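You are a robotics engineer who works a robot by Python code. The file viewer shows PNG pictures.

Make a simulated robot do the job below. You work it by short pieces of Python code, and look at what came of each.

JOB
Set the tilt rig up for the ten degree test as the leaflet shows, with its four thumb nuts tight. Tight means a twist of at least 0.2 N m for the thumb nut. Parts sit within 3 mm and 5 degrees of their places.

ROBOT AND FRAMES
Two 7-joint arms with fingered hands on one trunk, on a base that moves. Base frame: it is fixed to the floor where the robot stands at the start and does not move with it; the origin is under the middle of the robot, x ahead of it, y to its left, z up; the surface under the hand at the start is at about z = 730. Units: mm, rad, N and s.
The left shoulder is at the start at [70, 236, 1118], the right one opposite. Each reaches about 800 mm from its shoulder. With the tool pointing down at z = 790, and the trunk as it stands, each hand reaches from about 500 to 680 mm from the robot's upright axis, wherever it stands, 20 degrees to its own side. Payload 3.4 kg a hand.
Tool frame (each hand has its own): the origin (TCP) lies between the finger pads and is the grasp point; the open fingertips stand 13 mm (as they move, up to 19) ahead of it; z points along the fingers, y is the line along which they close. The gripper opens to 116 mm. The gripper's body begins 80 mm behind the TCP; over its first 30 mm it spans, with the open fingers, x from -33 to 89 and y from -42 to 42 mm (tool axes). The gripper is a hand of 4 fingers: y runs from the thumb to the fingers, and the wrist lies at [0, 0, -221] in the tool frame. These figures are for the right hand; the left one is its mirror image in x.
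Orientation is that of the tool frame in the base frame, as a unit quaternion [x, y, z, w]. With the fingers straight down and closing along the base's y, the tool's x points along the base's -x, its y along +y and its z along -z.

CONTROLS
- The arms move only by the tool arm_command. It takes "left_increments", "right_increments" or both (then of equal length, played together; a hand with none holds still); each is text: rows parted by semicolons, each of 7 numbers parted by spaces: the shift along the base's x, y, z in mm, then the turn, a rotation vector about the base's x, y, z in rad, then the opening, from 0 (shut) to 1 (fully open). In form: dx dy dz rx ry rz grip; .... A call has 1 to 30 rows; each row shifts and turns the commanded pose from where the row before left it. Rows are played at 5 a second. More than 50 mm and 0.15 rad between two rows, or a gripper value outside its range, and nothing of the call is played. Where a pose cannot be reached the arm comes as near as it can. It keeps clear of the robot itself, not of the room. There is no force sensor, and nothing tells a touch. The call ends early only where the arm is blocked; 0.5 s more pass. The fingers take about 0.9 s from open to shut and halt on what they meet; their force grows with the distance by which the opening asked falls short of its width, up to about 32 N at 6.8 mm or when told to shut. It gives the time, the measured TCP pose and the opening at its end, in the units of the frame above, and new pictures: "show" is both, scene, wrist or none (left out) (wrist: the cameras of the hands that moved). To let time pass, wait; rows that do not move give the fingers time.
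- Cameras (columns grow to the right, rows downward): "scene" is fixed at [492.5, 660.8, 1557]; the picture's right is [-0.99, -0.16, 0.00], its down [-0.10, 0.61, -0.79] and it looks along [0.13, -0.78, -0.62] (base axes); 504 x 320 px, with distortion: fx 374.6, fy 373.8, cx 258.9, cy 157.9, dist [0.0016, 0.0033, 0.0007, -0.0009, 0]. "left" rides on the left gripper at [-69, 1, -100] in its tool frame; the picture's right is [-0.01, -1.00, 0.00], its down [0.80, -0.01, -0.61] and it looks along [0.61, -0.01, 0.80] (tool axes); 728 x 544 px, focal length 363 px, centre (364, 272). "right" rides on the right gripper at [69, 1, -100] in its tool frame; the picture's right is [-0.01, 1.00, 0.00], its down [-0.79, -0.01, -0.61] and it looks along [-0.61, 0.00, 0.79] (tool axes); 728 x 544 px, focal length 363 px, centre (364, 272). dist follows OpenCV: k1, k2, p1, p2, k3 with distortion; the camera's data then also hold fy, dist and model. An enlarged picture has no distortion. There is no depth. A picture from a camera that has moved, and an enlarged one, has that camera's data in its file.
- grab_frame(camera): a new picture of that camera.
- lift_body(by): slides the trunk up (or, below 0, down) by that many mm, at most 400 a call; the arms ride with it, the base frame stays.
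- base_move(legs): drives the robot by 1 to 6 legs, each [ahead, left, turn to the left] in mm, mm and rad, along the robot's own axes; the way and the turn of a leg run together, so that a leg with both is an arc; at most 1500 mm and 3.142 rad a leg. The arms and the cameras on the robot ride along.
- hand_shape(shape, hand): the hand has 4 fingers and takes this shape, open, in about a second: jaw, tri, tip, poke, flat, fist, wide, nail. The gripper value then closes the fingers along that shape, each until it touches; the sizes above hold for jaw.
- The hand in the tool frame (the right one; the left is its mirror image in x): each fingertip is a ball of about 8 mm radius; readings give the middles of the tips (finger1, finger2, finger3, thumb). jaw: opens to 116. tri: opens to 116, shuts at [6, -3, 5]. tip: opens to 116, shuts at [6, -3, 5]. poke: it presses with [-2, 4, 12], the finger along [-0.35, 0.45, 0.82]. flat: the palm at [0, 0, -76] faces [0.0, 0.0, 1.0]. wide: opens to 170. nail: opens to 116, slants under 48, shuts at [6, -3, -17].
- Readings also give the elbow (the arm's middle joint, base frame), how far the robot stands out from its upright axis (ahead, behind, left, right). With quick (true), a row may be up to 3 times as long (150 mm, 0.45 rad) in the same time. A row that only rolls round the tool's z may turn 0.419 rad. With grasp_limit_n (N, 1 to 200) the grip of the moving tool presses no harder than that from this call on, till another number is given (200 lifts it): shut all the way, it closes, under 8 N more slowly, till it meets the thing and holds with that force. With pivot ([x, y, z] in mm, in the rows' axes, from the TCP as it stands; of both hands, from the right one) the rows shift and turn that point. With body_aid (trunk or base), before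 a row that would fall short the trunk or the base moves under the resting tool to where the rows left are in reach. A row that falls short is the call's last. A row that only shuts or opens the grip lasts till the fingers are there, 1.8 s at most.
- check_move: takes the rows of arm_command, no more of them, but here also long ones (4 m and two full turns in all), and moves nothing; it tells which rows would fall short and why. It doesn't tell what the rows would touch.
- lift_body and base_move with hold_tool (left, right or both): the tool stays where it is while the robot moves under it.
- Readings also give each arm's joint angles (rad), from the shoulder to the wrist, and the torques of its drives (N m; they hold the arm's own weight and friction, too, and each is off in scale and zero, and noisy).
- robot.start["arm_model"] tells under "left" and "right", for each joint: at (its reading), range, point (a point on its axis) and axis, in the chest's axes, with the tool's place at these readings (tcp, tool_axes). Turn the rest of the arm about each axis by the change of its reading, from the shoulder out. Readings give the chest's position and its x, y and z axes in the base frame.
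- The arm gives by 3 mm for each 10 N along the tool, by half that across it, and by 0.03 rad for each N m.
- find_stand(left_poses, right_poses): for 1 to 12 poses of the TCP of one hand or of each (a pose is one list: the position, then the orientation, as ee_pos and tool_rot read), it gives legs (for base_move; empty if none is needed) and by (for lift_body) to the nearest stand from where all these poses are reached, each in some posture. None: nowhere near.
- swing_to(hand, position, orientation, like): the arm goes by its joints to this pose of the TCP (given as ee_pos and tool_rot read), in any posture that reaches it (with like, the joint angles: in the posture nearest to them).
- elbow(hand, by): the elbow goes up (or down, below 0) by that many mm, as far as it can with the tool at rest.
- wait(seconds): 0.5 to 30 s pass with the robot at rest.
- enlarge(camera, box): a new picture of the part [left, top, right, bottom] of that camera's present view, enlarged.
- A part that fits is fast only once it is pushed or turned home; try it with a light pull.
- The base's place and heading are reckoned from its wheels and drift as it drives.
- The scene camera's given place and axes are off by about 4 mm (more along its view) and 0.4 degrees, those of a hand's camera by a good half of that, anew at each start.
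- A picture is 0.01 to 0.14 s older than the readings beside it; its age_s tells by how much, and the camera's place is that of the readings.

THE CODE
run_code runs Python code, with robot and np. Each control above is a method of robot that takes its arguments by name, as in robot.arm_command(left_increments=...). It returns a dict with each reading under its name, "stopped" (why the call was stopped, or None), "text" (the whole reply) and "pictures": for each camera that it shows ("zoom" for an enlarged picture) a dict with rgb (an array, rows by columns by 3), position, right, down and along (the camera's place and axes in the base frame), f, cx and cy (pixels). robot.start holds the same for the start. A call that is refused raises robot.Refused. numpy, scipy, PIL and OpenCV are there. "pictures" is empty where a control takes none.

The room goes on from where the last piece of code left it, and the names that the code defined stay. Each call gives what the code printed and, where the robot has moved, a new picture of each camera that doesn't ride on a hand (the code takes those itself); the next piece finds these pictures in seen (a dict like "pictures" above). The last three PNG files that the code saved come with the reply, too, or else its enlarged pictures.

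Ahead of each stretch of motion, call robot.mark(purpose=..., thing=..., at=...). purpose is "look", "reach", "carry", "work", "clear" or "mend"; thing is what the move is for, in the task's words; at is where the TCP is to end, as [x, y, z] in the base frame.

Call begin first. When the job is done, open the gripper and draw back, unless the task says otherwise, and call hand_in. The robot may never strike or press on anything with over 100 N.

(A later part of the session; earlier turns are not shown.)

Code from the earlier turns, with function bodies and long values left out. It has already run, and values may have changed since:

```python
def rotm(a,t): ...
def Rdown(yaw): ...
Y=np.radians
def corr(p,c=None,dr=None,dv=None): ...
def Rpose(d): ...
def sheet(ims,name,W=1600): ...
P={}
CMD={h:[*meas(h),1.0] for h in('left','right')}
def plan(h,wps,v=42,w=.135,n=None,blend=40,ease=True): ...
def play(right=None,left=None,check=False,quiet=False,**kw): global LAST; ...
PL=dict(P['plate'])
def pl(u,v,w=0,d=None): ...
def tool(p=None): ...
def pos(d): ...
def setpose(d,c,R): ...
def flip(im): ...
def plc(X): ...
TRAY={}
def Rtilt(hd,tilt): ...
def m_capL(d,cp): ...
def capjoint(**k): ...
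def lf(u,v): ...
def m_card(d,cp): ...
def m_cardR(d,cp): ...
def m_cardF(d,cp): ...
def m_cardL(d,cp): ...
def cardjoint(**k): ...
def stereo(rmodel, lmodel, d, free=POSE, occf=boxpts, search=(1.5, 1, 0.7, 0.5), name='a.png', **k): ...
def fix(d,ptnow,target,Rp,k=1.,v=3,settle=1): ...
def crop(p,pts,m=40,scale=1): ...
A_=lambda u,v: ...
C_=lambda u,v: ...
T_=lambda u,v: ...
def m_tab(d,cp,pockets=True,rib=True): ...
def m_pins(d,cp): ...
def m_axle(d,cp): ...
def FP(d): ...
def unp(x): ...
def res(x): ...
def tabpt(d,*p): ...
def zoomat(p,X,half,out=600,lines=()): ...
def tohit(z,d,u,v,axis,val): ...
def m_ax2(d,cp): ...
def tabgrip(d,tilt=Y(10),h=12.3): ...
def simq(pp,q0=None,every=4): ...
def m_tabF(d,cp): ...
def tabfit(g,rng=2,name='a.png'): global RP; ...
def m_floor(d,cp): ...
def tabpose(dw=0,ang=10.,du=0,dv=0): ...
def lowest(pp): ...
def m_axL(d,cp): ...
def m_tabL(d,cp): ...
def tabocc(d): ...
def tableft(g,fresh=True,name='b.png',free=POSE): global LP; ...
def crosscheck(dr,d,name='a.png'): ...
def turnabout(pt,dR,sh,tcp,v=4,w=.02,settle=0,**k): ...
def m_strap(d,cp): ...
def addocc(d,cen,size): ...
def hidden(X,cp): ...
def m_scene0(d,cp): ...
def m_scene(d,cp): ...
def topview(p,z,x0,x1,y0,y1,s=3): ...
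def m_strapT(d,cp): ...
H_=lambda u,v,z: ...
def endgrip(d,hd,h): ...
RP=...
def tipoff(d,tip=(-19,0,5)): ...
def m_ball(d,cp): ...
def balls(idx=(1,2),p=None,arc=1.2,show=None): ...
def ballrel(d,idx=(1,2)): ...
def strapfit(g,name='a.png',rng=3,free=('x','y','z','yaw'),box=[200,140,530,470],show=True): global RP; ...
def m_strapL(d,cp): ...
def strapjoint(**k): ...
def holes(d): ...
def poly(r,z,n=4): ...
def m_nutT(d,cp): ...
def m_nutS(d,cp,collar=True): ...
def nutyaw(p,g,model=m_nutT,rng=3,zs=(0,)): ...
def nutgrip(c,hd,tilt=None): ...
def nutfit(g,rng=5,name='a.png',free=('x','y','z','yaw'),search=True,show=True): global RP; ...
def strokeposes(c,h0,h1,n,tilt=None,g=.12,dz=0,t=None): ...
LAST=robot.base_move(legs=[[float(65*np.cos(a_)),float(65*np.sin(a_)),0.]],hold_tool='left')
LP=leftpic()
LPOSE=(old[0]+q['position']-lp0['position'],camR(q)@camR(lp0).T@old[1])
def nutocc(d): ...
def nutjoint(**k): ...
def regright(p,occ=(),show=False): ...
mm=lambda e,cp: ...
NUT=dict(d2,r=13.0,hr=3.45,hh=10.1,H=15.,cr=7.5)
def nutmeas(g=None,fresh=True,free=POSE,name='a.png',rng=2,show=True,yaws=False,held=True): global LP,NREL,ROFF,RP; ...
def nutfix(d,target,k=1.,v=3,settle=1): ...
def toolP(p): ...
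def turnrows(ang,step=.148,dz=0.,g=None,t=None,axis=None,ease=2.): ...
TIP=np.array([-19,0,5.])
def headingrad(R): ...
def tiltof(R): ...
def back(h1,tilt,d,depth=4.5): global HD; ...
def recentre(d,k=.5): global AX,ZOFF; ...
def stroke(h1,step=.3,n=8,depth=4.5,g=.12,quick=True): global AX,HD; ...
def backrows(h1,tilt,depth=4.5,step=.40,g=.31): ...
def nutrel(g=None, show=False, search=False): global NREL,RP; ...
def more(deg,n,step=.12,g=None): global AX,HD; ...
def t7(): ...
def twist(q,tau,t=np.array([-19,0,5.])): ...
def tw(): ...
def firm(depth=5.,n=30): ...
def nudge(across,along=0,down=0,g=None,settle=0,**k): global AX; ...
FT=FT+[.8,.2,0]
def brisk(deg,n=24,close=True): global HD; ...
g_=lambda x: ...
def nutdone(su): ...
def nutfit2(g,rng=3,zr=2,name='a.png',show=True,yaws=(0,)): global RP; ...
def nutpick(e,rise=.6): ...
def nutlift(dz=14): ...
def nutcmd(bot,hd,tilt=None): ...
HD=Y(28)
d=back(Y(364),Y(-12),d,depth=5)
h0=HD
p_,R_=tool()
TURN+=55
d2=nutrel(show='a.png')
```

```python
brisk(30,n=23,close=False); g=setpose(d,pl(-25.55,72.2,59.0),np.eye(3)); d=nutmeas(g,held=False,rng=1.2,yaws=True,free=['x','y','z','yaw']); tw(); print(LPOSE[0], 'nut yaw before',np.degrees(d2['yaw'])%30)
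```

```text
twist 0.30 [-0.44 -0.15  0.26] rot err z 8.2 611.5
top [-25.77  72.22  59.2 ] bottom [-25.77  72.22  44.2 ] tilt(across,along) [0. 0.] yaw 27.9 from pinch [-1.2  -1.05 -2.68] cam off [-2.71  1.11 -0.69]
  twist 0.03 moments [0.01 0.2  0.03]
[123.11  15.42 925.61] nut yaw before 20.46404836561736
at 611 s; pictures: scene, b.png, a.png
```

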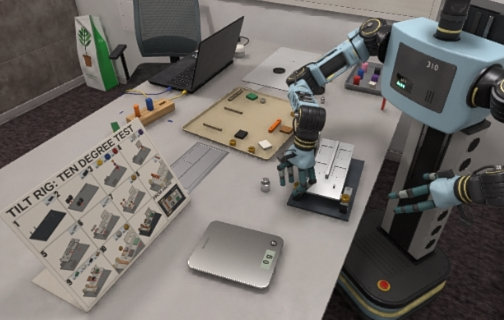

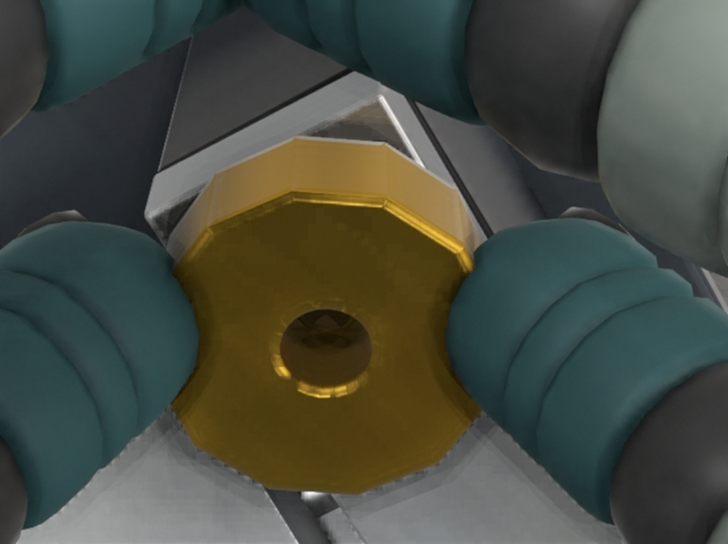

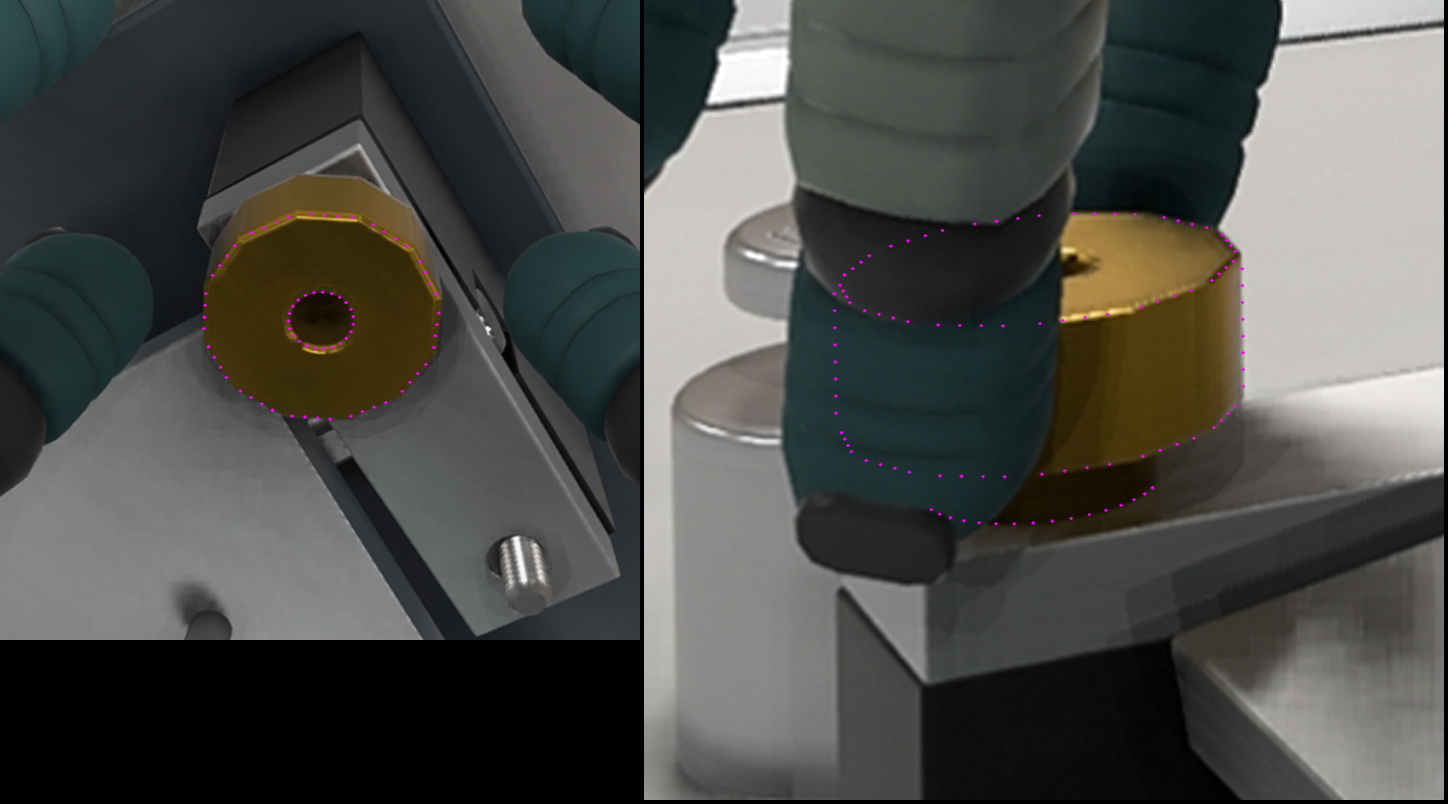

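```python
nutdone((-26,72))
c0,R0,g0=CMD['right']; hd=Y(247.3); NT=Y(-24); COFF=np.array([1.9,-1.5,-3.0])
cH,RH=nutgrip(pos(P['n3'])+[0,0,17],hd); cH=cH+COFF
wps=[(c0+[0,0,20],R0,.31),(c0+[18,-22,45],Rtilt(Y(75),Y(-13)),.31),(np.array([600,-290,850.]),Rtilt(Y(160),Y(-16)),.30),(cH+[-6,8,30],Rtilt(Y(240),Y(-23)),.29),(cH,RH,.29)]
pp=plan('right',wps,blend=20); simq(pp)
if play(pp,check=True):
    robot.mark(purpose='reach',thing='third thumb nut',at=(cH-[0,0,21.5]).round().tolist())
    play(pp+[pp[-1]])
    d=nutfit2(dict(NUT,x=688.5,y=-402.8,z=749,yaw=.39,rx=0,ry=0),rng=4,zr=1.6,yaws=(-4,0,4))
```

```text
0 [ 514. -163.  819.] hd 50 [ 0.96  0.37 -1.1   1.68  0.85 -1.68  2.45] 0.000
4 [ 535. -191.  846.] hd 80 [ 0.99  0.55 -1.06  1.78  1.05 -1.61  1.89] 0.000
8 [ 560. -228.  848.] hd 110 [ 0.99  0.71 -1.02  1.76  1.27 -1.55  1.23] 0.000
12 [ 585. -266.  849.] hd 141 [ 1.02  0.78 -1.01  1.66  1.43 -1.61  0.56] 0.000
16 [ 611. -307.  843.] hd 171 [ 1.06  0.8  -1.04  1.51  1.51 -1.73 -0.09] 0.000
20 [ 641. -351.  826.] hd 201 [ 1.1   0.78 -1.12  1.34  1.47 -1.85 -0.74] 0.000
24 [ 671. -396.  808.] hd 232 [ 1.13  0.79 -1.22  1.28  1.36 -1.89 -1.34] 0.000
27 [ 684. -415.  773.] hd 247 [ 1.11  0.78 -1.3   1.24  1.27 -1.83 -1.62] 0.000
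28 rows: every row is in reach
right 
r t 617.5 pos [ 683.8 -414.9  778.4] err [-0.68  0.54  5.1 ] rot err [-2.01  0.96  1.94] hd 247.4 gap 33.5 q [ 1.14  0.8  -1.34  1.28  1.3  -1.83 -1.59] chest [ 104.5 -442.3 1118.4] 
{'x': 688.18, 'y': -403.61, 'z': 748.87, 'yaw': 0.5317} n 72 in 62 med 0.105
top from pinch (across, along, down) [ 0.25 -0.03 18.37] flat off 8.1 pinch z by reading 766.6 [[-19.4, 25.2, 4.6], [-18.6, -24.8, 4.6]]
at 618 s; pictures: scene, a.png
```

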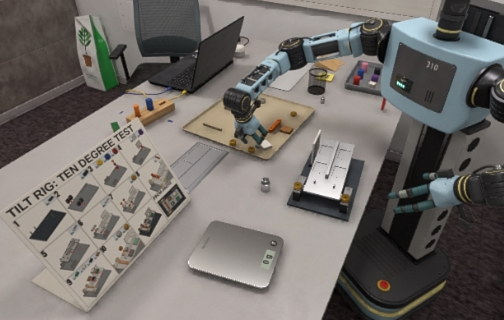

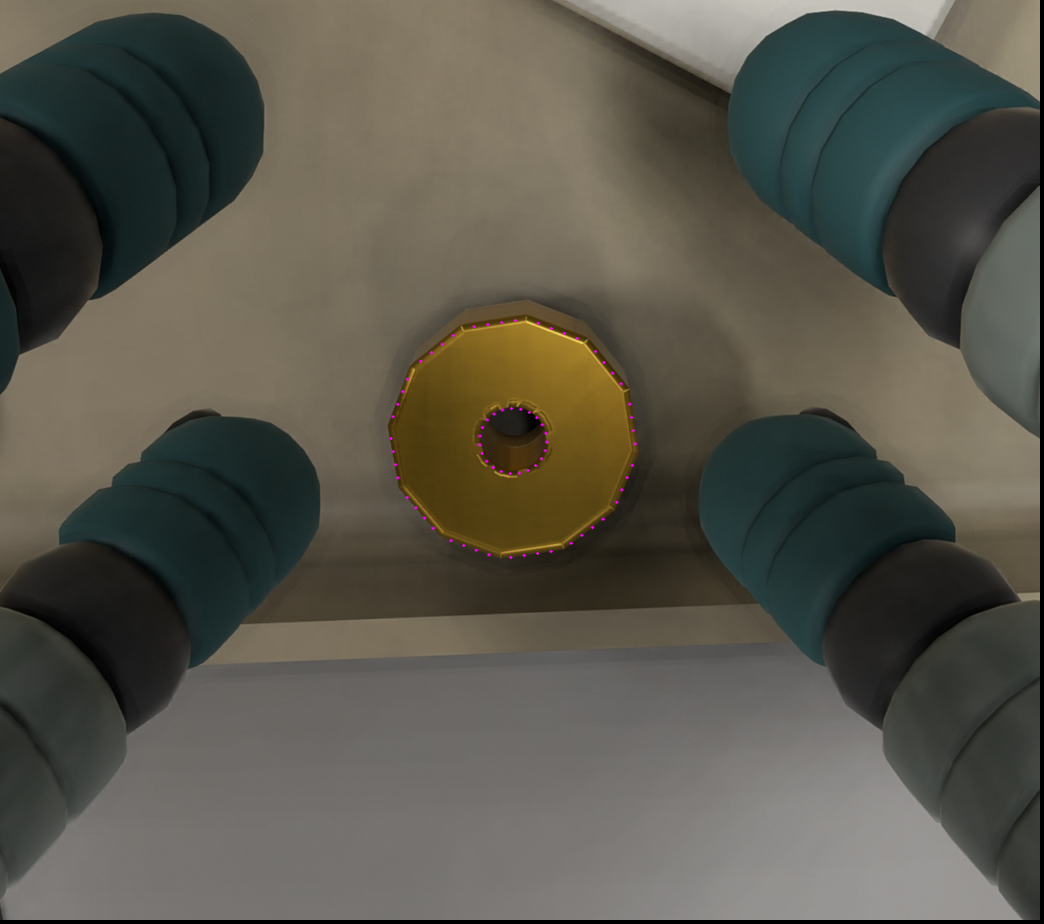

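```python
def goto_nut(d,dh,dz,g=.29,k=1.,v=6):
    e=tipoff(d,FT); c0,R0,g0=CMD['right']; ax=c0+R0@TIP; Q=rotm([0,0,1],dh); c1=ax+Q@(c0-ax)+[k*e[0],k*e[1],0]
    play(plan('right',[(c1-[0,0,dz*.45],Q@R0,g),(c1-[0,0,dz],Q@R0,g)],v=v,w=.07,blend=2,ease=False))
goto_nut(d,Y(8.5),19.5)
d=nutfit2(d,rng=2.4,zr=2.4,yaws=(-2,0,2))
```

```text
r t 618.8 pos [ 684.2 -416.7  761.1] err [-2.37 -0.3   7.3 ] rot err [-5.82  4.63 -6.73] hd 255.5 gap 33.5 q [ 1.12  0.79 -1.37  1.29  1.25 -1.78 -1.71] chest [ 104.4 -442.4 1118.4] 
{'x': 687.1, 'y': -404.22, 'z': 750.48, 'yaw': 0.5244} n 72 in 58 med 0.070
top from pinch (across, along, down) [-0.2   0.51 -0.95] flat off -0.5 pinch z by reading 749.2 [[-19.4, 25.2, 4.6], [-18.6, -24.8, 4.6]]
at 619 s; pictures: scene, a.png
```

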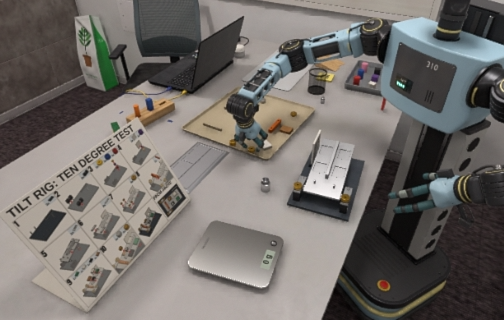

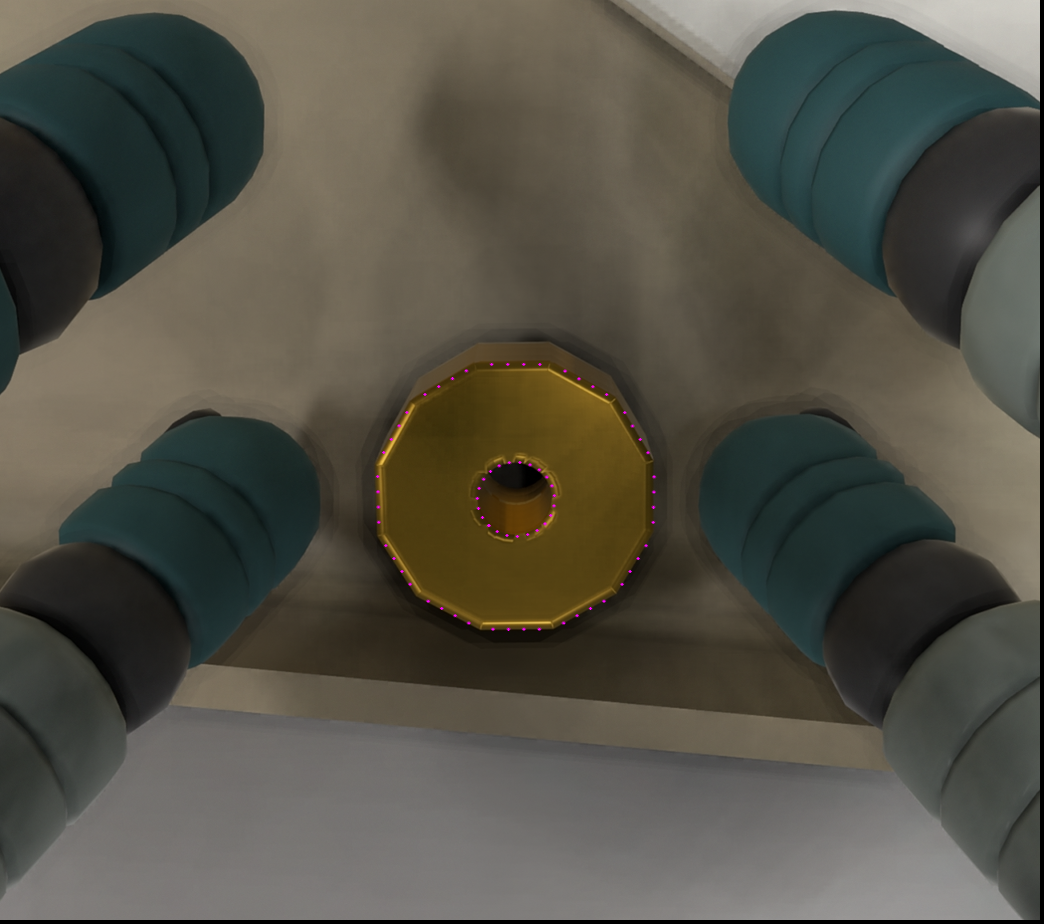

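```python
e=tipoff(d,FT); c0,R0,g0=CMD['right']; s=np.array([e[0],e[1],0])*.7
play([[c0+s*.6-[0,0,1.1],R0,.26],[c0+s-[0,0,2.2],R0,.21],[c0+s-[0,0,2.2],R0,.12]],grasp_limit_n=8); print(LAST['right_fingertips'])
d=nutfit2(d,rng=2,zr=2.4,show=False); p_,R_=tool(RP); NREL=(R_.T@(pos(d)-p_),R_.T@Rpose(d)); dep=(Rdown(headingrad(R_)).T@tipoff(d,FT))[2]
if dep<-2.2:
    robot.mark(purpose='carry',thing='third thumb nut',at=(nutgrip(pl(26,-72,60),Y(358))[0]).round().tolist())
    nutlift(16); d=nutrel(show='a.png'); print(NREL[0])
```

```text
r t 620.8 pos [ 685.7 -416.9  759.1] err [-0.56 -0.72  7.5 ] rot err [-3.48  0.96 -8.96] hd 255.3 gap 14.5 q [ 1.12  0.79 -1.37  1.28  1.25 -1.78 -1.71] chest [ 104.1 -442.2 1118.5] 
[[18.6, 14.1, 3.7], [-19.1, 17.9, 4.8], [-19.1, -19.2, 4.6], [19.0, -14.6, 4.8]]
{'x': 688.63, 'y': -404.99, 'z': 751.66, 'yaw': 0.4892} n 55 in 48 med 0.050
top from pinch (across, along, down) [ 0.89  0.09 -3.66] flat off -2.5 pinch z by reading 747.3 [[-19.1, 17.9, 4.8], [-19.1, -19.2, 4.6]]
r t 623.0 pos [ 684.6 -416.   774.4] err [-1.66  0.18  6.8 ] rot err [-4.48  1.76  1.15] hd 255.9 gap 13.9 q [ 1.14  0.81 -1.36  1.32  1.25 -1.82 -1.7 ] chest [ 104.5 -442.3 1118.4] 
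cmd hd 49.0 nut-hand -3.4 from pinch [ 0.92 -0.2  -3.59] t5-7 [-0.03, -0.38, 0.05] rot err z 1.1 tips [-19.   17.    4.7 -18.6 -16.8   5. ]
[-14.79   0.1    2.4 ]
at 623 s; pictures: scene, a.png
```

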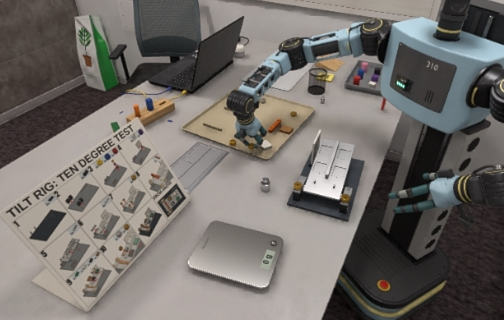

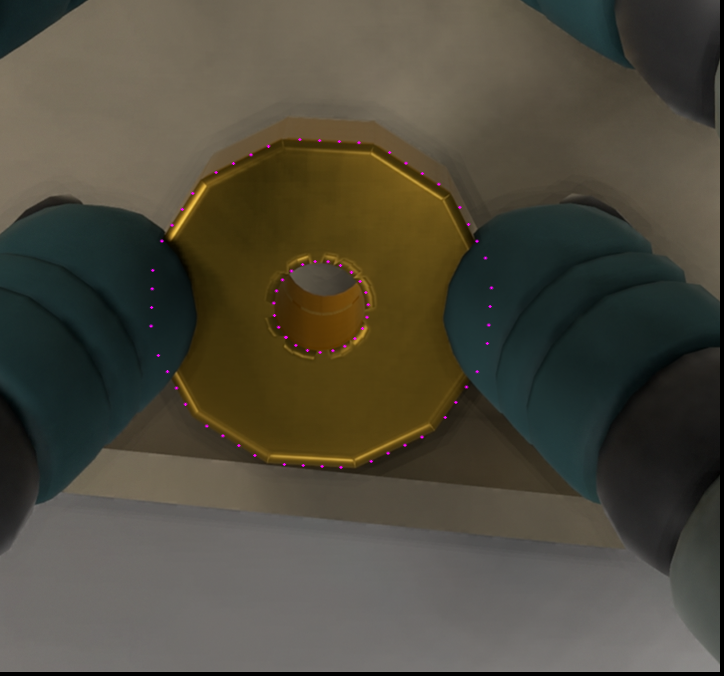

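```python
TRAY.pop('n3',None); SU=(26,-72); COFF=np.array([1.9,-1.5,-2.5])
c0,R0,g0=CMD['right']; cH,RH=nutcmd(pl(*SU,52.4+9),Y(374))
wps=[(c0+[-4,4,35],R0,g0),(np.array([570,-315,862.]),Rtilt(Y(298),NT),g0),(cH+[40,-18,36],Rtilt(Y(360),NT),g0),(cH+[3,-1,14],RH,g0),(cH,RH,g0)]
pp=plan('right',wps,blend=22,v=36); q=simq(pp)
ax=cH+RH@TIP; simq([[ax+rotm([0,0,1],-Y(a))@(cH-ax)-[0,0,13],rotm([0,0,1],-Y(a))@RH,g0] for a in range(0,350,10)],q0=q,every=4)
print(play(pp,check=True))
```

```text
0 [ 684. -414.  784.] hd 256 [ 1.16  0.81 -1.35  1.31  1.26 -1.83 -1.71] 0.000
4 [ 609. -349.  841.] hd 283 [ 1.25  0.72 -1.38  1.66  1.24 -1.97 -1.78] 0.000
8 [ 526. -288.  862.] hd 314 [ 1.35  0.53 -1.51  1.85  1.23 -1.97 -1.94] 0.000
12 [ 443. -238.  861.] hd 345 [ 1.38  0.3  -1.58  1.95  1.15 -1.92 -2.16] 0.000
16 [ 367. -197.  836.] hd 13 [ 1.38  0.11 -1.7   1.95  1.03 -1.79 -2.42] 0.000
17 [ 363. -195.  824.] hd 14 [ 1.37  0.1  -1.72  1.93  1.01 -1.77 -2.42] 0.000
0 [ 363. -195.  811.] hd 14 [ 1.35  0.09 -1.75  1.92  0.98 -1.74 -2.42] 0.000
4 [ 362. -206.  811.] hd 334 [ 1.23 -0.01 -1.62  1.68  1.1  -1.96 -1.89] 0.000
8 [ 354. -213.  811.] hd 294 [ 1.21 -0.03 -1.56  1.5   1.31 -1.98 -1.32] 0.000
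12 [ 344. -214.  811.] hd 254 [ 1.12  0.04 -1.41  1.46  1.41 -1.95 -0.74] 0.000
16 [ 335. -207.  811.] hd 214 [ 1.    0.17 -1.27  1.58  1.43 -1.81 -0.12] 0.000
20 [ 333. -197.  811.] hd 174 [ 0.87  0.33 -1.17  1.8   1.32 -1.61  0.53] 0.000
24 [ 337. -188.  811.] hd 134 [ 0.75  0.42 -1.13  2.02  1.03 -1.49  1.26] 0.000
28 [ 347. -184.  811.] hd 94 [ 0.64  0.37 -1.14  2.14  0.62 -1.59  2.  ] 0.000
32 [ 357. -186.  811.] hd 54 [ 0.55  0.19 -1.17  2.1   0.26 -1.87  2.61] 0.000
34 [ 361. -190.  811.] hd 34 [ 0.61  0.13 -1.23  2.02  0.23 -1.98  2.97] 0.017
18 rows: every row is in reach
right 
True
at 623 s; pictures: scene
```

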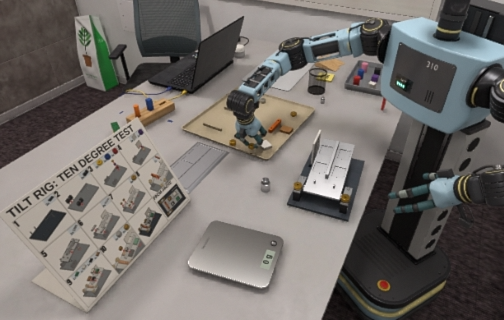

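```python
play(pp+[pp[-1]]); d=nutmeas(rng=3.2)
```

```text
r t 628.3 pos [ 362.8 -196.2  830.1] err [-0.19 -1.03  5.65] rot err [-2.31  4.85 -4.99] hd 13.7 gap 13.7 q [ 1.59  0.05 -1.85  1.95  1.2  -1.6  -2.32] chest [ 105.  -440.1 1116.4] 
top [ 28.19 -73.33  77.24] bottom [ 28.41 -73.41  62.24] tilt(across,along) [ 11. -11.] yaw 24.7 from pinch [-0.55 -0.45 -0.44] cam off [-1.37  1.36  0.58]
at 628 s; pictures: scene, a.png
```

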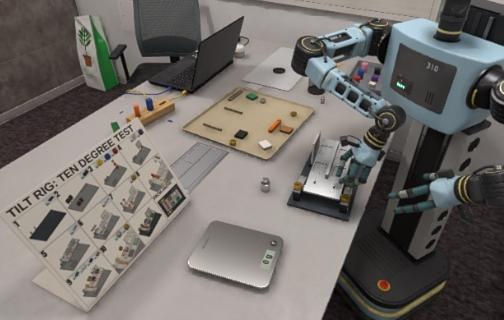

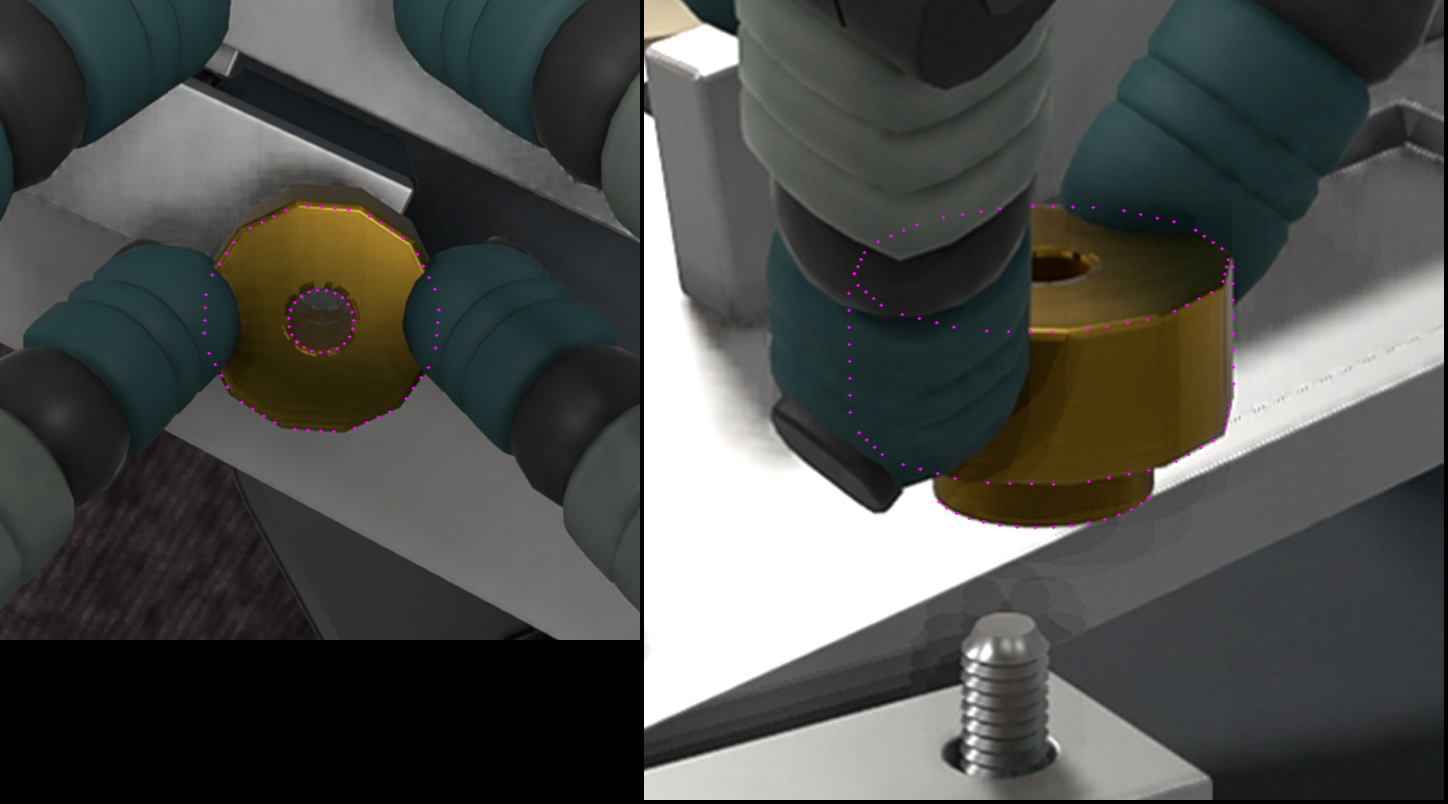

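```python
N0=NREL; RP0=RP; print('stereo NREL',NREL[0],LAST['right_fingertips']); d2=nutrel(show='a.png'); print(NREL[0]); NREL=N0; RP=RP0
```

```text
stereo NREL [-17.43  -0.15   4.68] [[19.0, 15.1, 4.8], [-19.3, 16.5, 5.4], [-18.6, -16.8, 5.0], [19.0, -14.6, 4.8]]
cmd hd 49.0 nut-hand -4.5 from pinch [-0.59 -0.45 -0.5 ] t5-7 [-0.29, -0.23, 0.05] rot err z -5.0 tips [-19.3  16.5   5.4 -18.6 -16.8   5. ]
[-17.44  -0.15   4.61]
at 628 s; pictures: a.png
```

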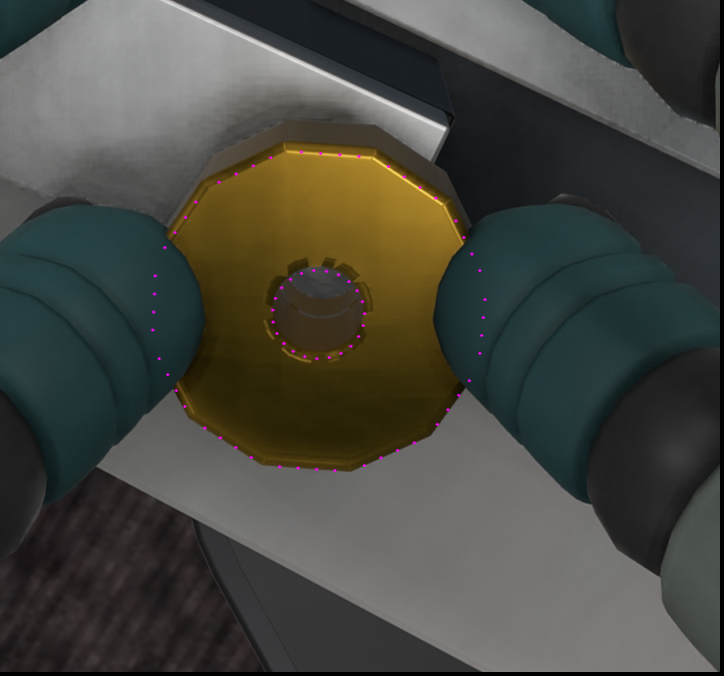

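```python
c0,R0,g0=CMD['right']; s=Rpose(PL)@[-2.3,1.4,0]
play([[c0+s*.7-[0,0,2.6],R0,g0],[c0+s-[0,0,5.6],R0,g0],[c0+s-[0,0,7.8],R0,g0]]); d=nutmeas(rng=2); print(LAST['right_fingertips'])
```

```text
r t 629.6 pos [ 363.3 -191.3  825.2] err [-1.52  1.89  8.55] rot err [-2.31  4.85 -4.99] hd 13.7 gap 13.7 q [ 1.59  0.04 -1.86  1.93  1.19 -1.59 -2.33] chest [ 105.  -440.1 1116.4] 
top [ 24.29 -72.29  72.1 ] bottom [ 24.47 -72.3   57.1 ] tilt(across,along) [  6. -10.] yaw 23.7 from pinch [-0.55 -0.38 -0.58] cam off [-1.8   1.83 -0.2 ]
[[19.0, 15.1, 4.8], [-19.3, 16.5, 5.4], [-19.2, -16.6, 5.2], [19.0, -14.6, 4.8]]
at 630 s; pictures: scene, a.png
```

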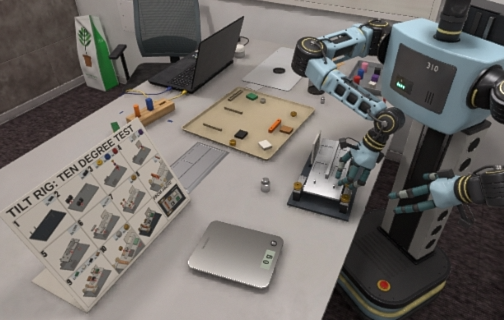

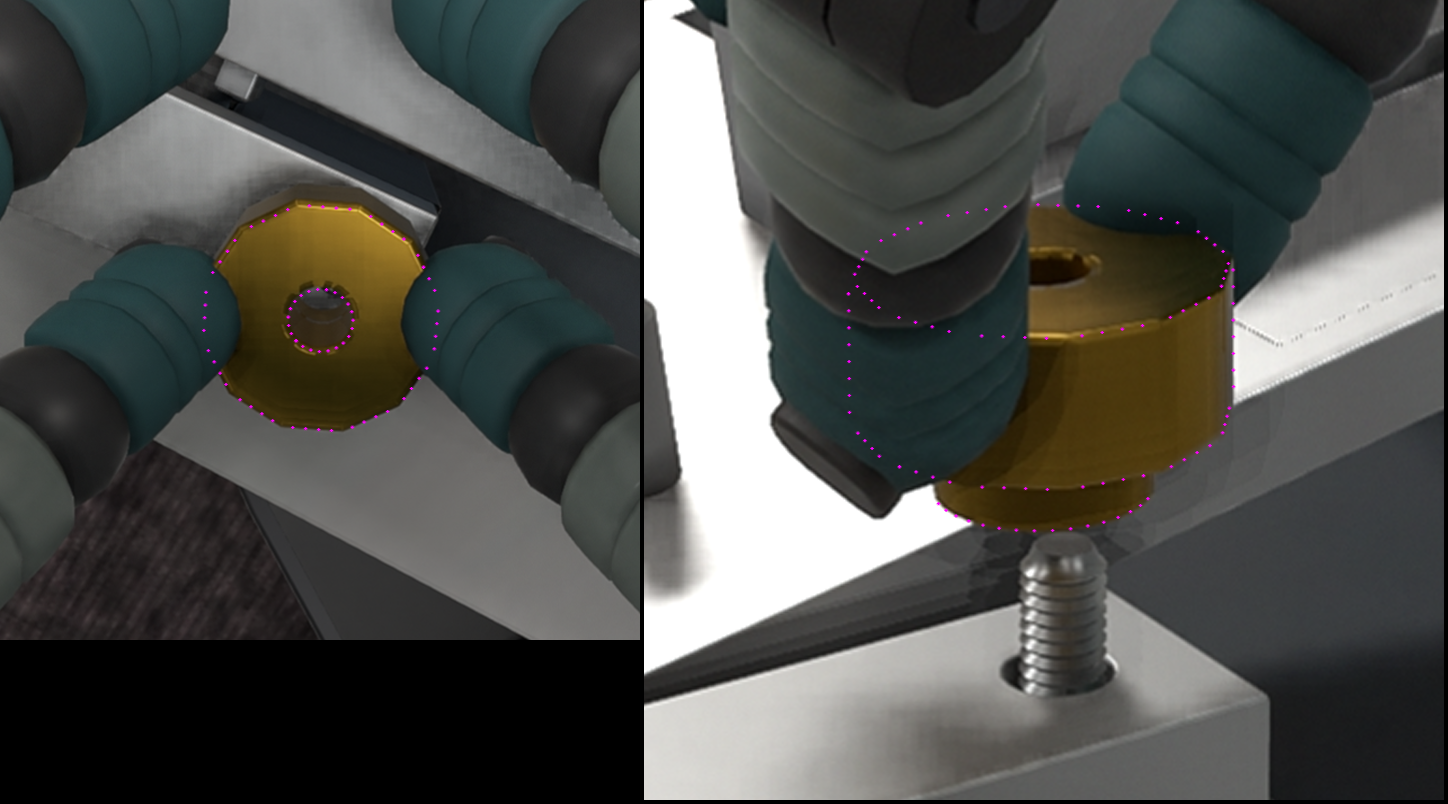

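```python
c0,R0,g0=CMD['right']; s=Rpose(PL)@[.8,.2,0]
play([[c0+s-[0,0,1.2],R0,g0],[c0+s-[0,0,2.3],R0,g0],[c0+s-[0,0,3.4],R0,g0]]); d=nutmeas(rng=2.4)
```

```text
r t 630.8 pos [ 363.8 -193.6  819. ] err [-1.06  0.41  5.75] rot err [ 0.05  5.14 -6.52] hd 13.6 gap 13.7 q [ 1.58  0.04 -1.87  1.93  1.18 -1.59 -2.32] chest [ 105.  -440.1 1116.4] 
top [ 25.17 -72.35  67.27] bottom [ 25.33 -72.41  52.27] tilt(across,along) [ 8. -8.] yaw 24.9 from pinch [-0.47 -0.43 -0.72] cam off [-2.9   1.41 -0.38]
at 631 s; pictures: scene, a.png
```

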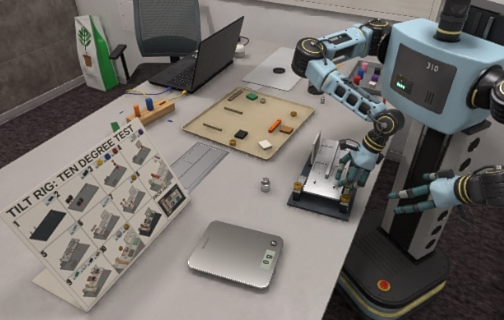

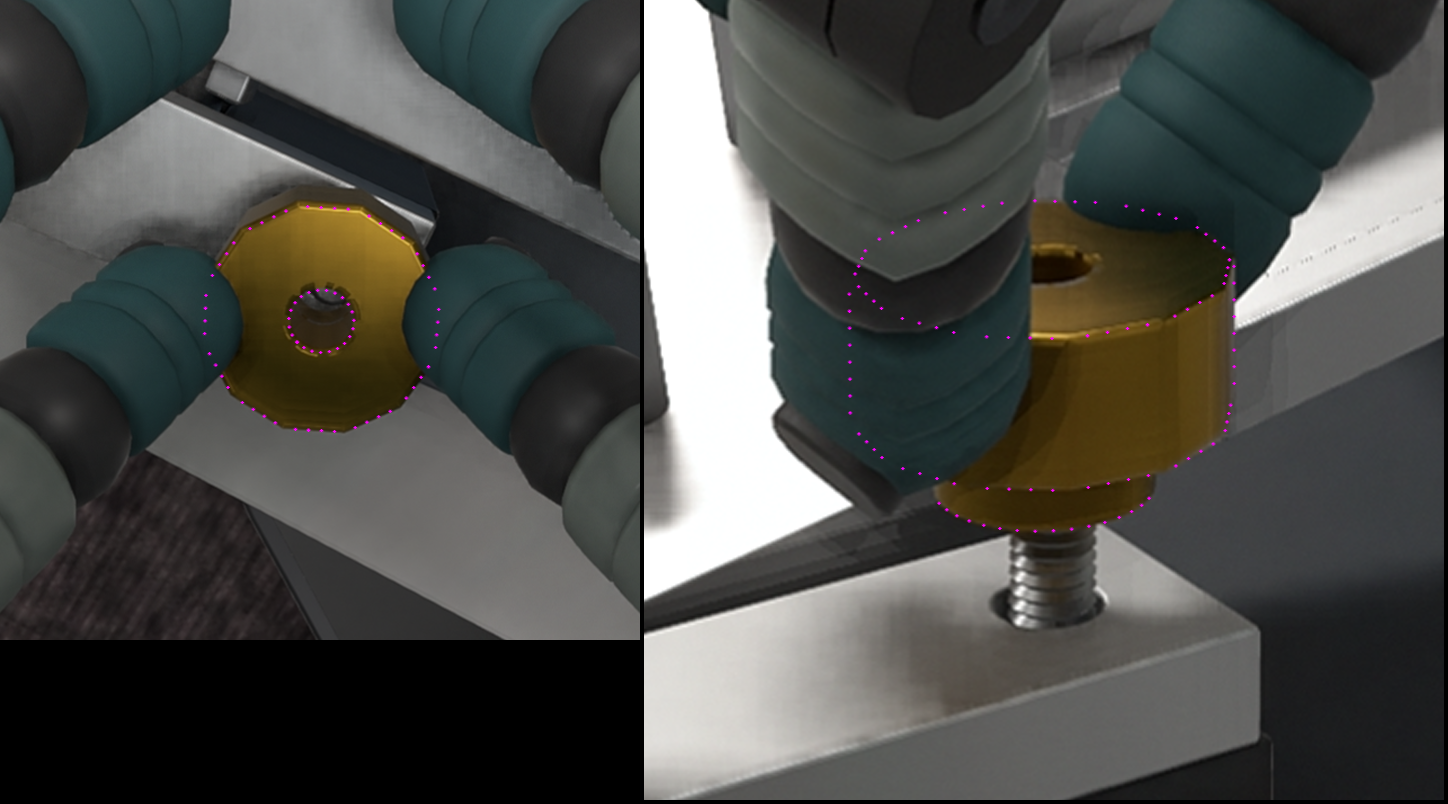

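```python
c0,R0,g0=CMD['right']; s=Rpose(PL)@[.5,.3,0]
play([[c0+s*min(1,k/1.5)-[0,0,1.2*k],R0,g0] for k in(1,2,3,4)]); d=nutmeas(rng=1.6); print(LAST['right_joint torques'])
```

```text
r t 632.3 pos [ 364.4 -194.3  815.4] err [-0.65  0.26  6.95] rot err [-0.37  5.09 -4.57] hd 13.7 gap 13.1 q [ 1.57  0.04 -1.88  1.93  1.17 -1.58 -2.32] chest [ 104.9 -440.3 1116.5] 
top [ 26.15 -72.18  63.08] bottom [ 26.23 -72.06  48.08] tilt(across,along) [-5. -9.] yaw 21.1 from pinch [-0.6  -0.23 -1.53] cam off [-2.11  2.47 -0.19]
[9.86, 0.28, 5.99, 0.02, -0.45, -0.19, 0.07]
at 632 s; pictures: scene, a.png
```

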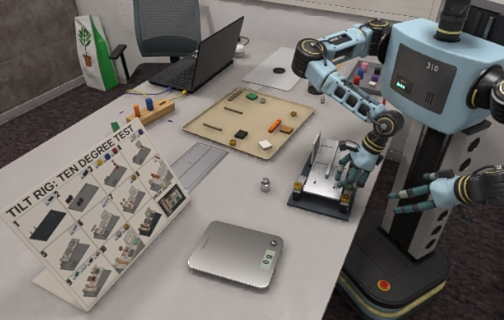

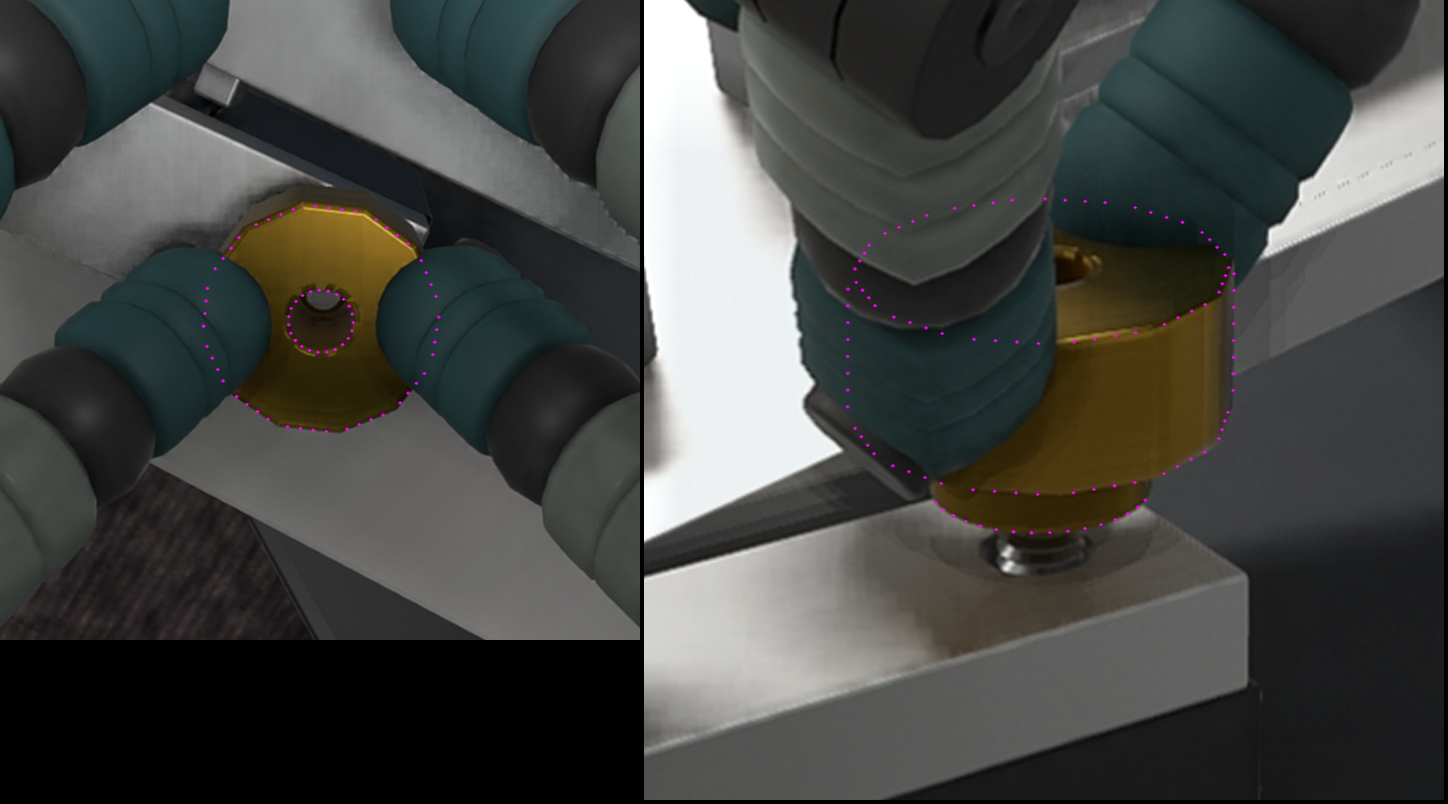

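```python
print(LAST['right_fingertips'],LAST['right_finger_gap'])
p_,R_=toolP(RP); tips=[p_+R_@(np.array(t)+(FT-TIP)) for t in LAST['right_fingertips']]
print([plc(t) for t in tips])
cl=corr(LP); L=[]
for t in tips[1:3]:
    a=np.linspace(0,2*np.pi,40); L.append(t+8*(np.cos(a)[:,None]*cl['right']+np.sin(a)[:,None]*cl['down']))
cr=corr(RP); L2=[t+8*(np.cos(a)[:,None]*cr['right']+np.sin(a)[:,None]*cr['down']) for t in tips]
sheet([zoomat(RP,pos(d),50,800,L2)['rgb'],flip(zoomat(LP,pos(d),45,1000,L)['rgb'])],'a.png',1900)
```

```text
[[19.0, 15.1, 4.8], [-19.5, 14.1, 3.7], [-19.0, -13.0, 4.5], [19.0, -14.6, 4.8]] 13.1
[array([ 24.97, -33.73,  77.1 ]), array([ 39.27, -66.42,  62.54]), array([ 14.42, -77.26,  62.  ]), array([ -1.9 , -46.39,  77.09])]
at 632 s; pictures: a.png
```

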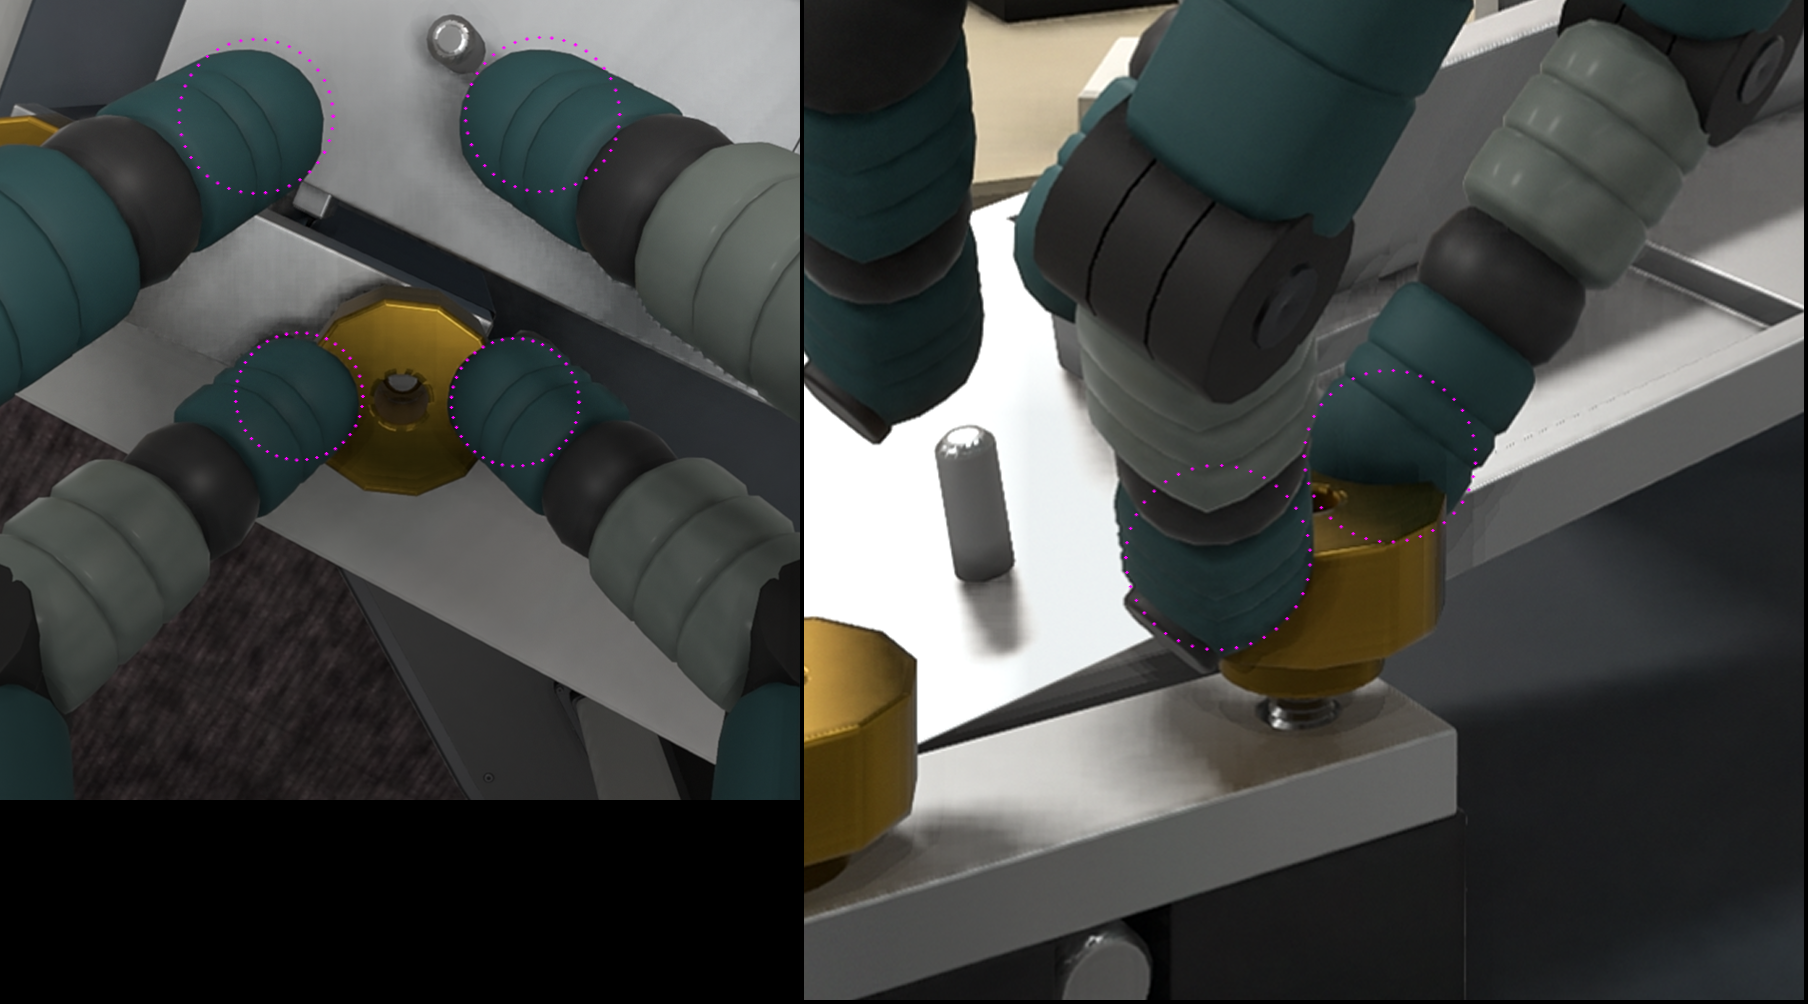

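```python
HD=Y(374); c0,R0,g0=CMD['right']; e=pos(d)-(p_+R_@FT); AX=c0+R0@TIP+e; ZOFF=plc(AX)[2]-plc(pos(d))[2]; print(plc(AX),ZOFF)
def stroke2(h1,step=.28,n=8,depth=3.5,g=.13,first=None,dz=None):
    global HD,AX,TURN
    c0,R0,g0=CMD['right']; c=AX-[0,0,depth]-R0@TIP; pre=[] if first is None else [[c0+[0,0,.3],rotm([0,0,1],.0)@R0,first]]
    for a,k,gg in((-.012,.7,.25),(-.024,1,.19),(-.04,1,g)):
        Q=rotm([0,0,1],a); pre.append([AX+Q@(c0+(c-c0)*k-AX),Q@R0,gg])
    CMD['right']=pre[-1]; dn=(h1-HD)/(2*np.pi); rows=turnrows(h1-HD+.04,step,dn if dz is None else dz,axis=AX); CMD['right']=[c0,R0,g0]
    if not play(pre+rows,check=True): raise RuntimeError
    play(pre+rows,quick=True,grasp_limit_n=n); TURN+=np.degrees(HD-h1); HD=h1; AX=AX+[0,0,dn]; print('  torques',LAST['right_joint torques'],LAST['right_fingertips'][1:3])
TURN=0
robot.mark(purpose='work',thing='third thumb nut',at=(c0-[0,0,3]).round().tolist())
stroke2(Y(62),step=.24,depth=3.6,first=.27)
d=nutmeas(setpose(d,pl(*SU,62.3),np.eye(3)),held=False,rng=1.2,yaws=True); print(LPOSE[0])
```

```text
[ 27.25 -71.15  55.34] -7.735213720722413
28 rows: every row is in reach
right 
r t 638.8 pos [ 354.7 -183.1  820.1] err [-2.04  1.57 14.59] rot err [-4.02 -0.82  9.4 ] hd 62.6 gap 23.0 q [ 1.12  0.33 -1.56  2.13  0.72 -1.59  2.92] chest [ 103.5 -440.9 1119.7] 
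  torques [2.49, -1.0, -0.83, 0.84, 1.83, 0.11, 0.17] [[-19.1, 12.5, 1.0], [-18.6, -11.2, 0.8]]
top [ 26.27 -71.95  62.04] bottom [ 26.3  -71.84  47.04] tilt(across,along) [ 0. -8.] yaw 9.3 from pinch [-0.68  0.86  3.61] cam off [-0.53  0.17 -0.23]
[123.01  15.33 924.65]
at 650 s; pictures: scene, a.png
```

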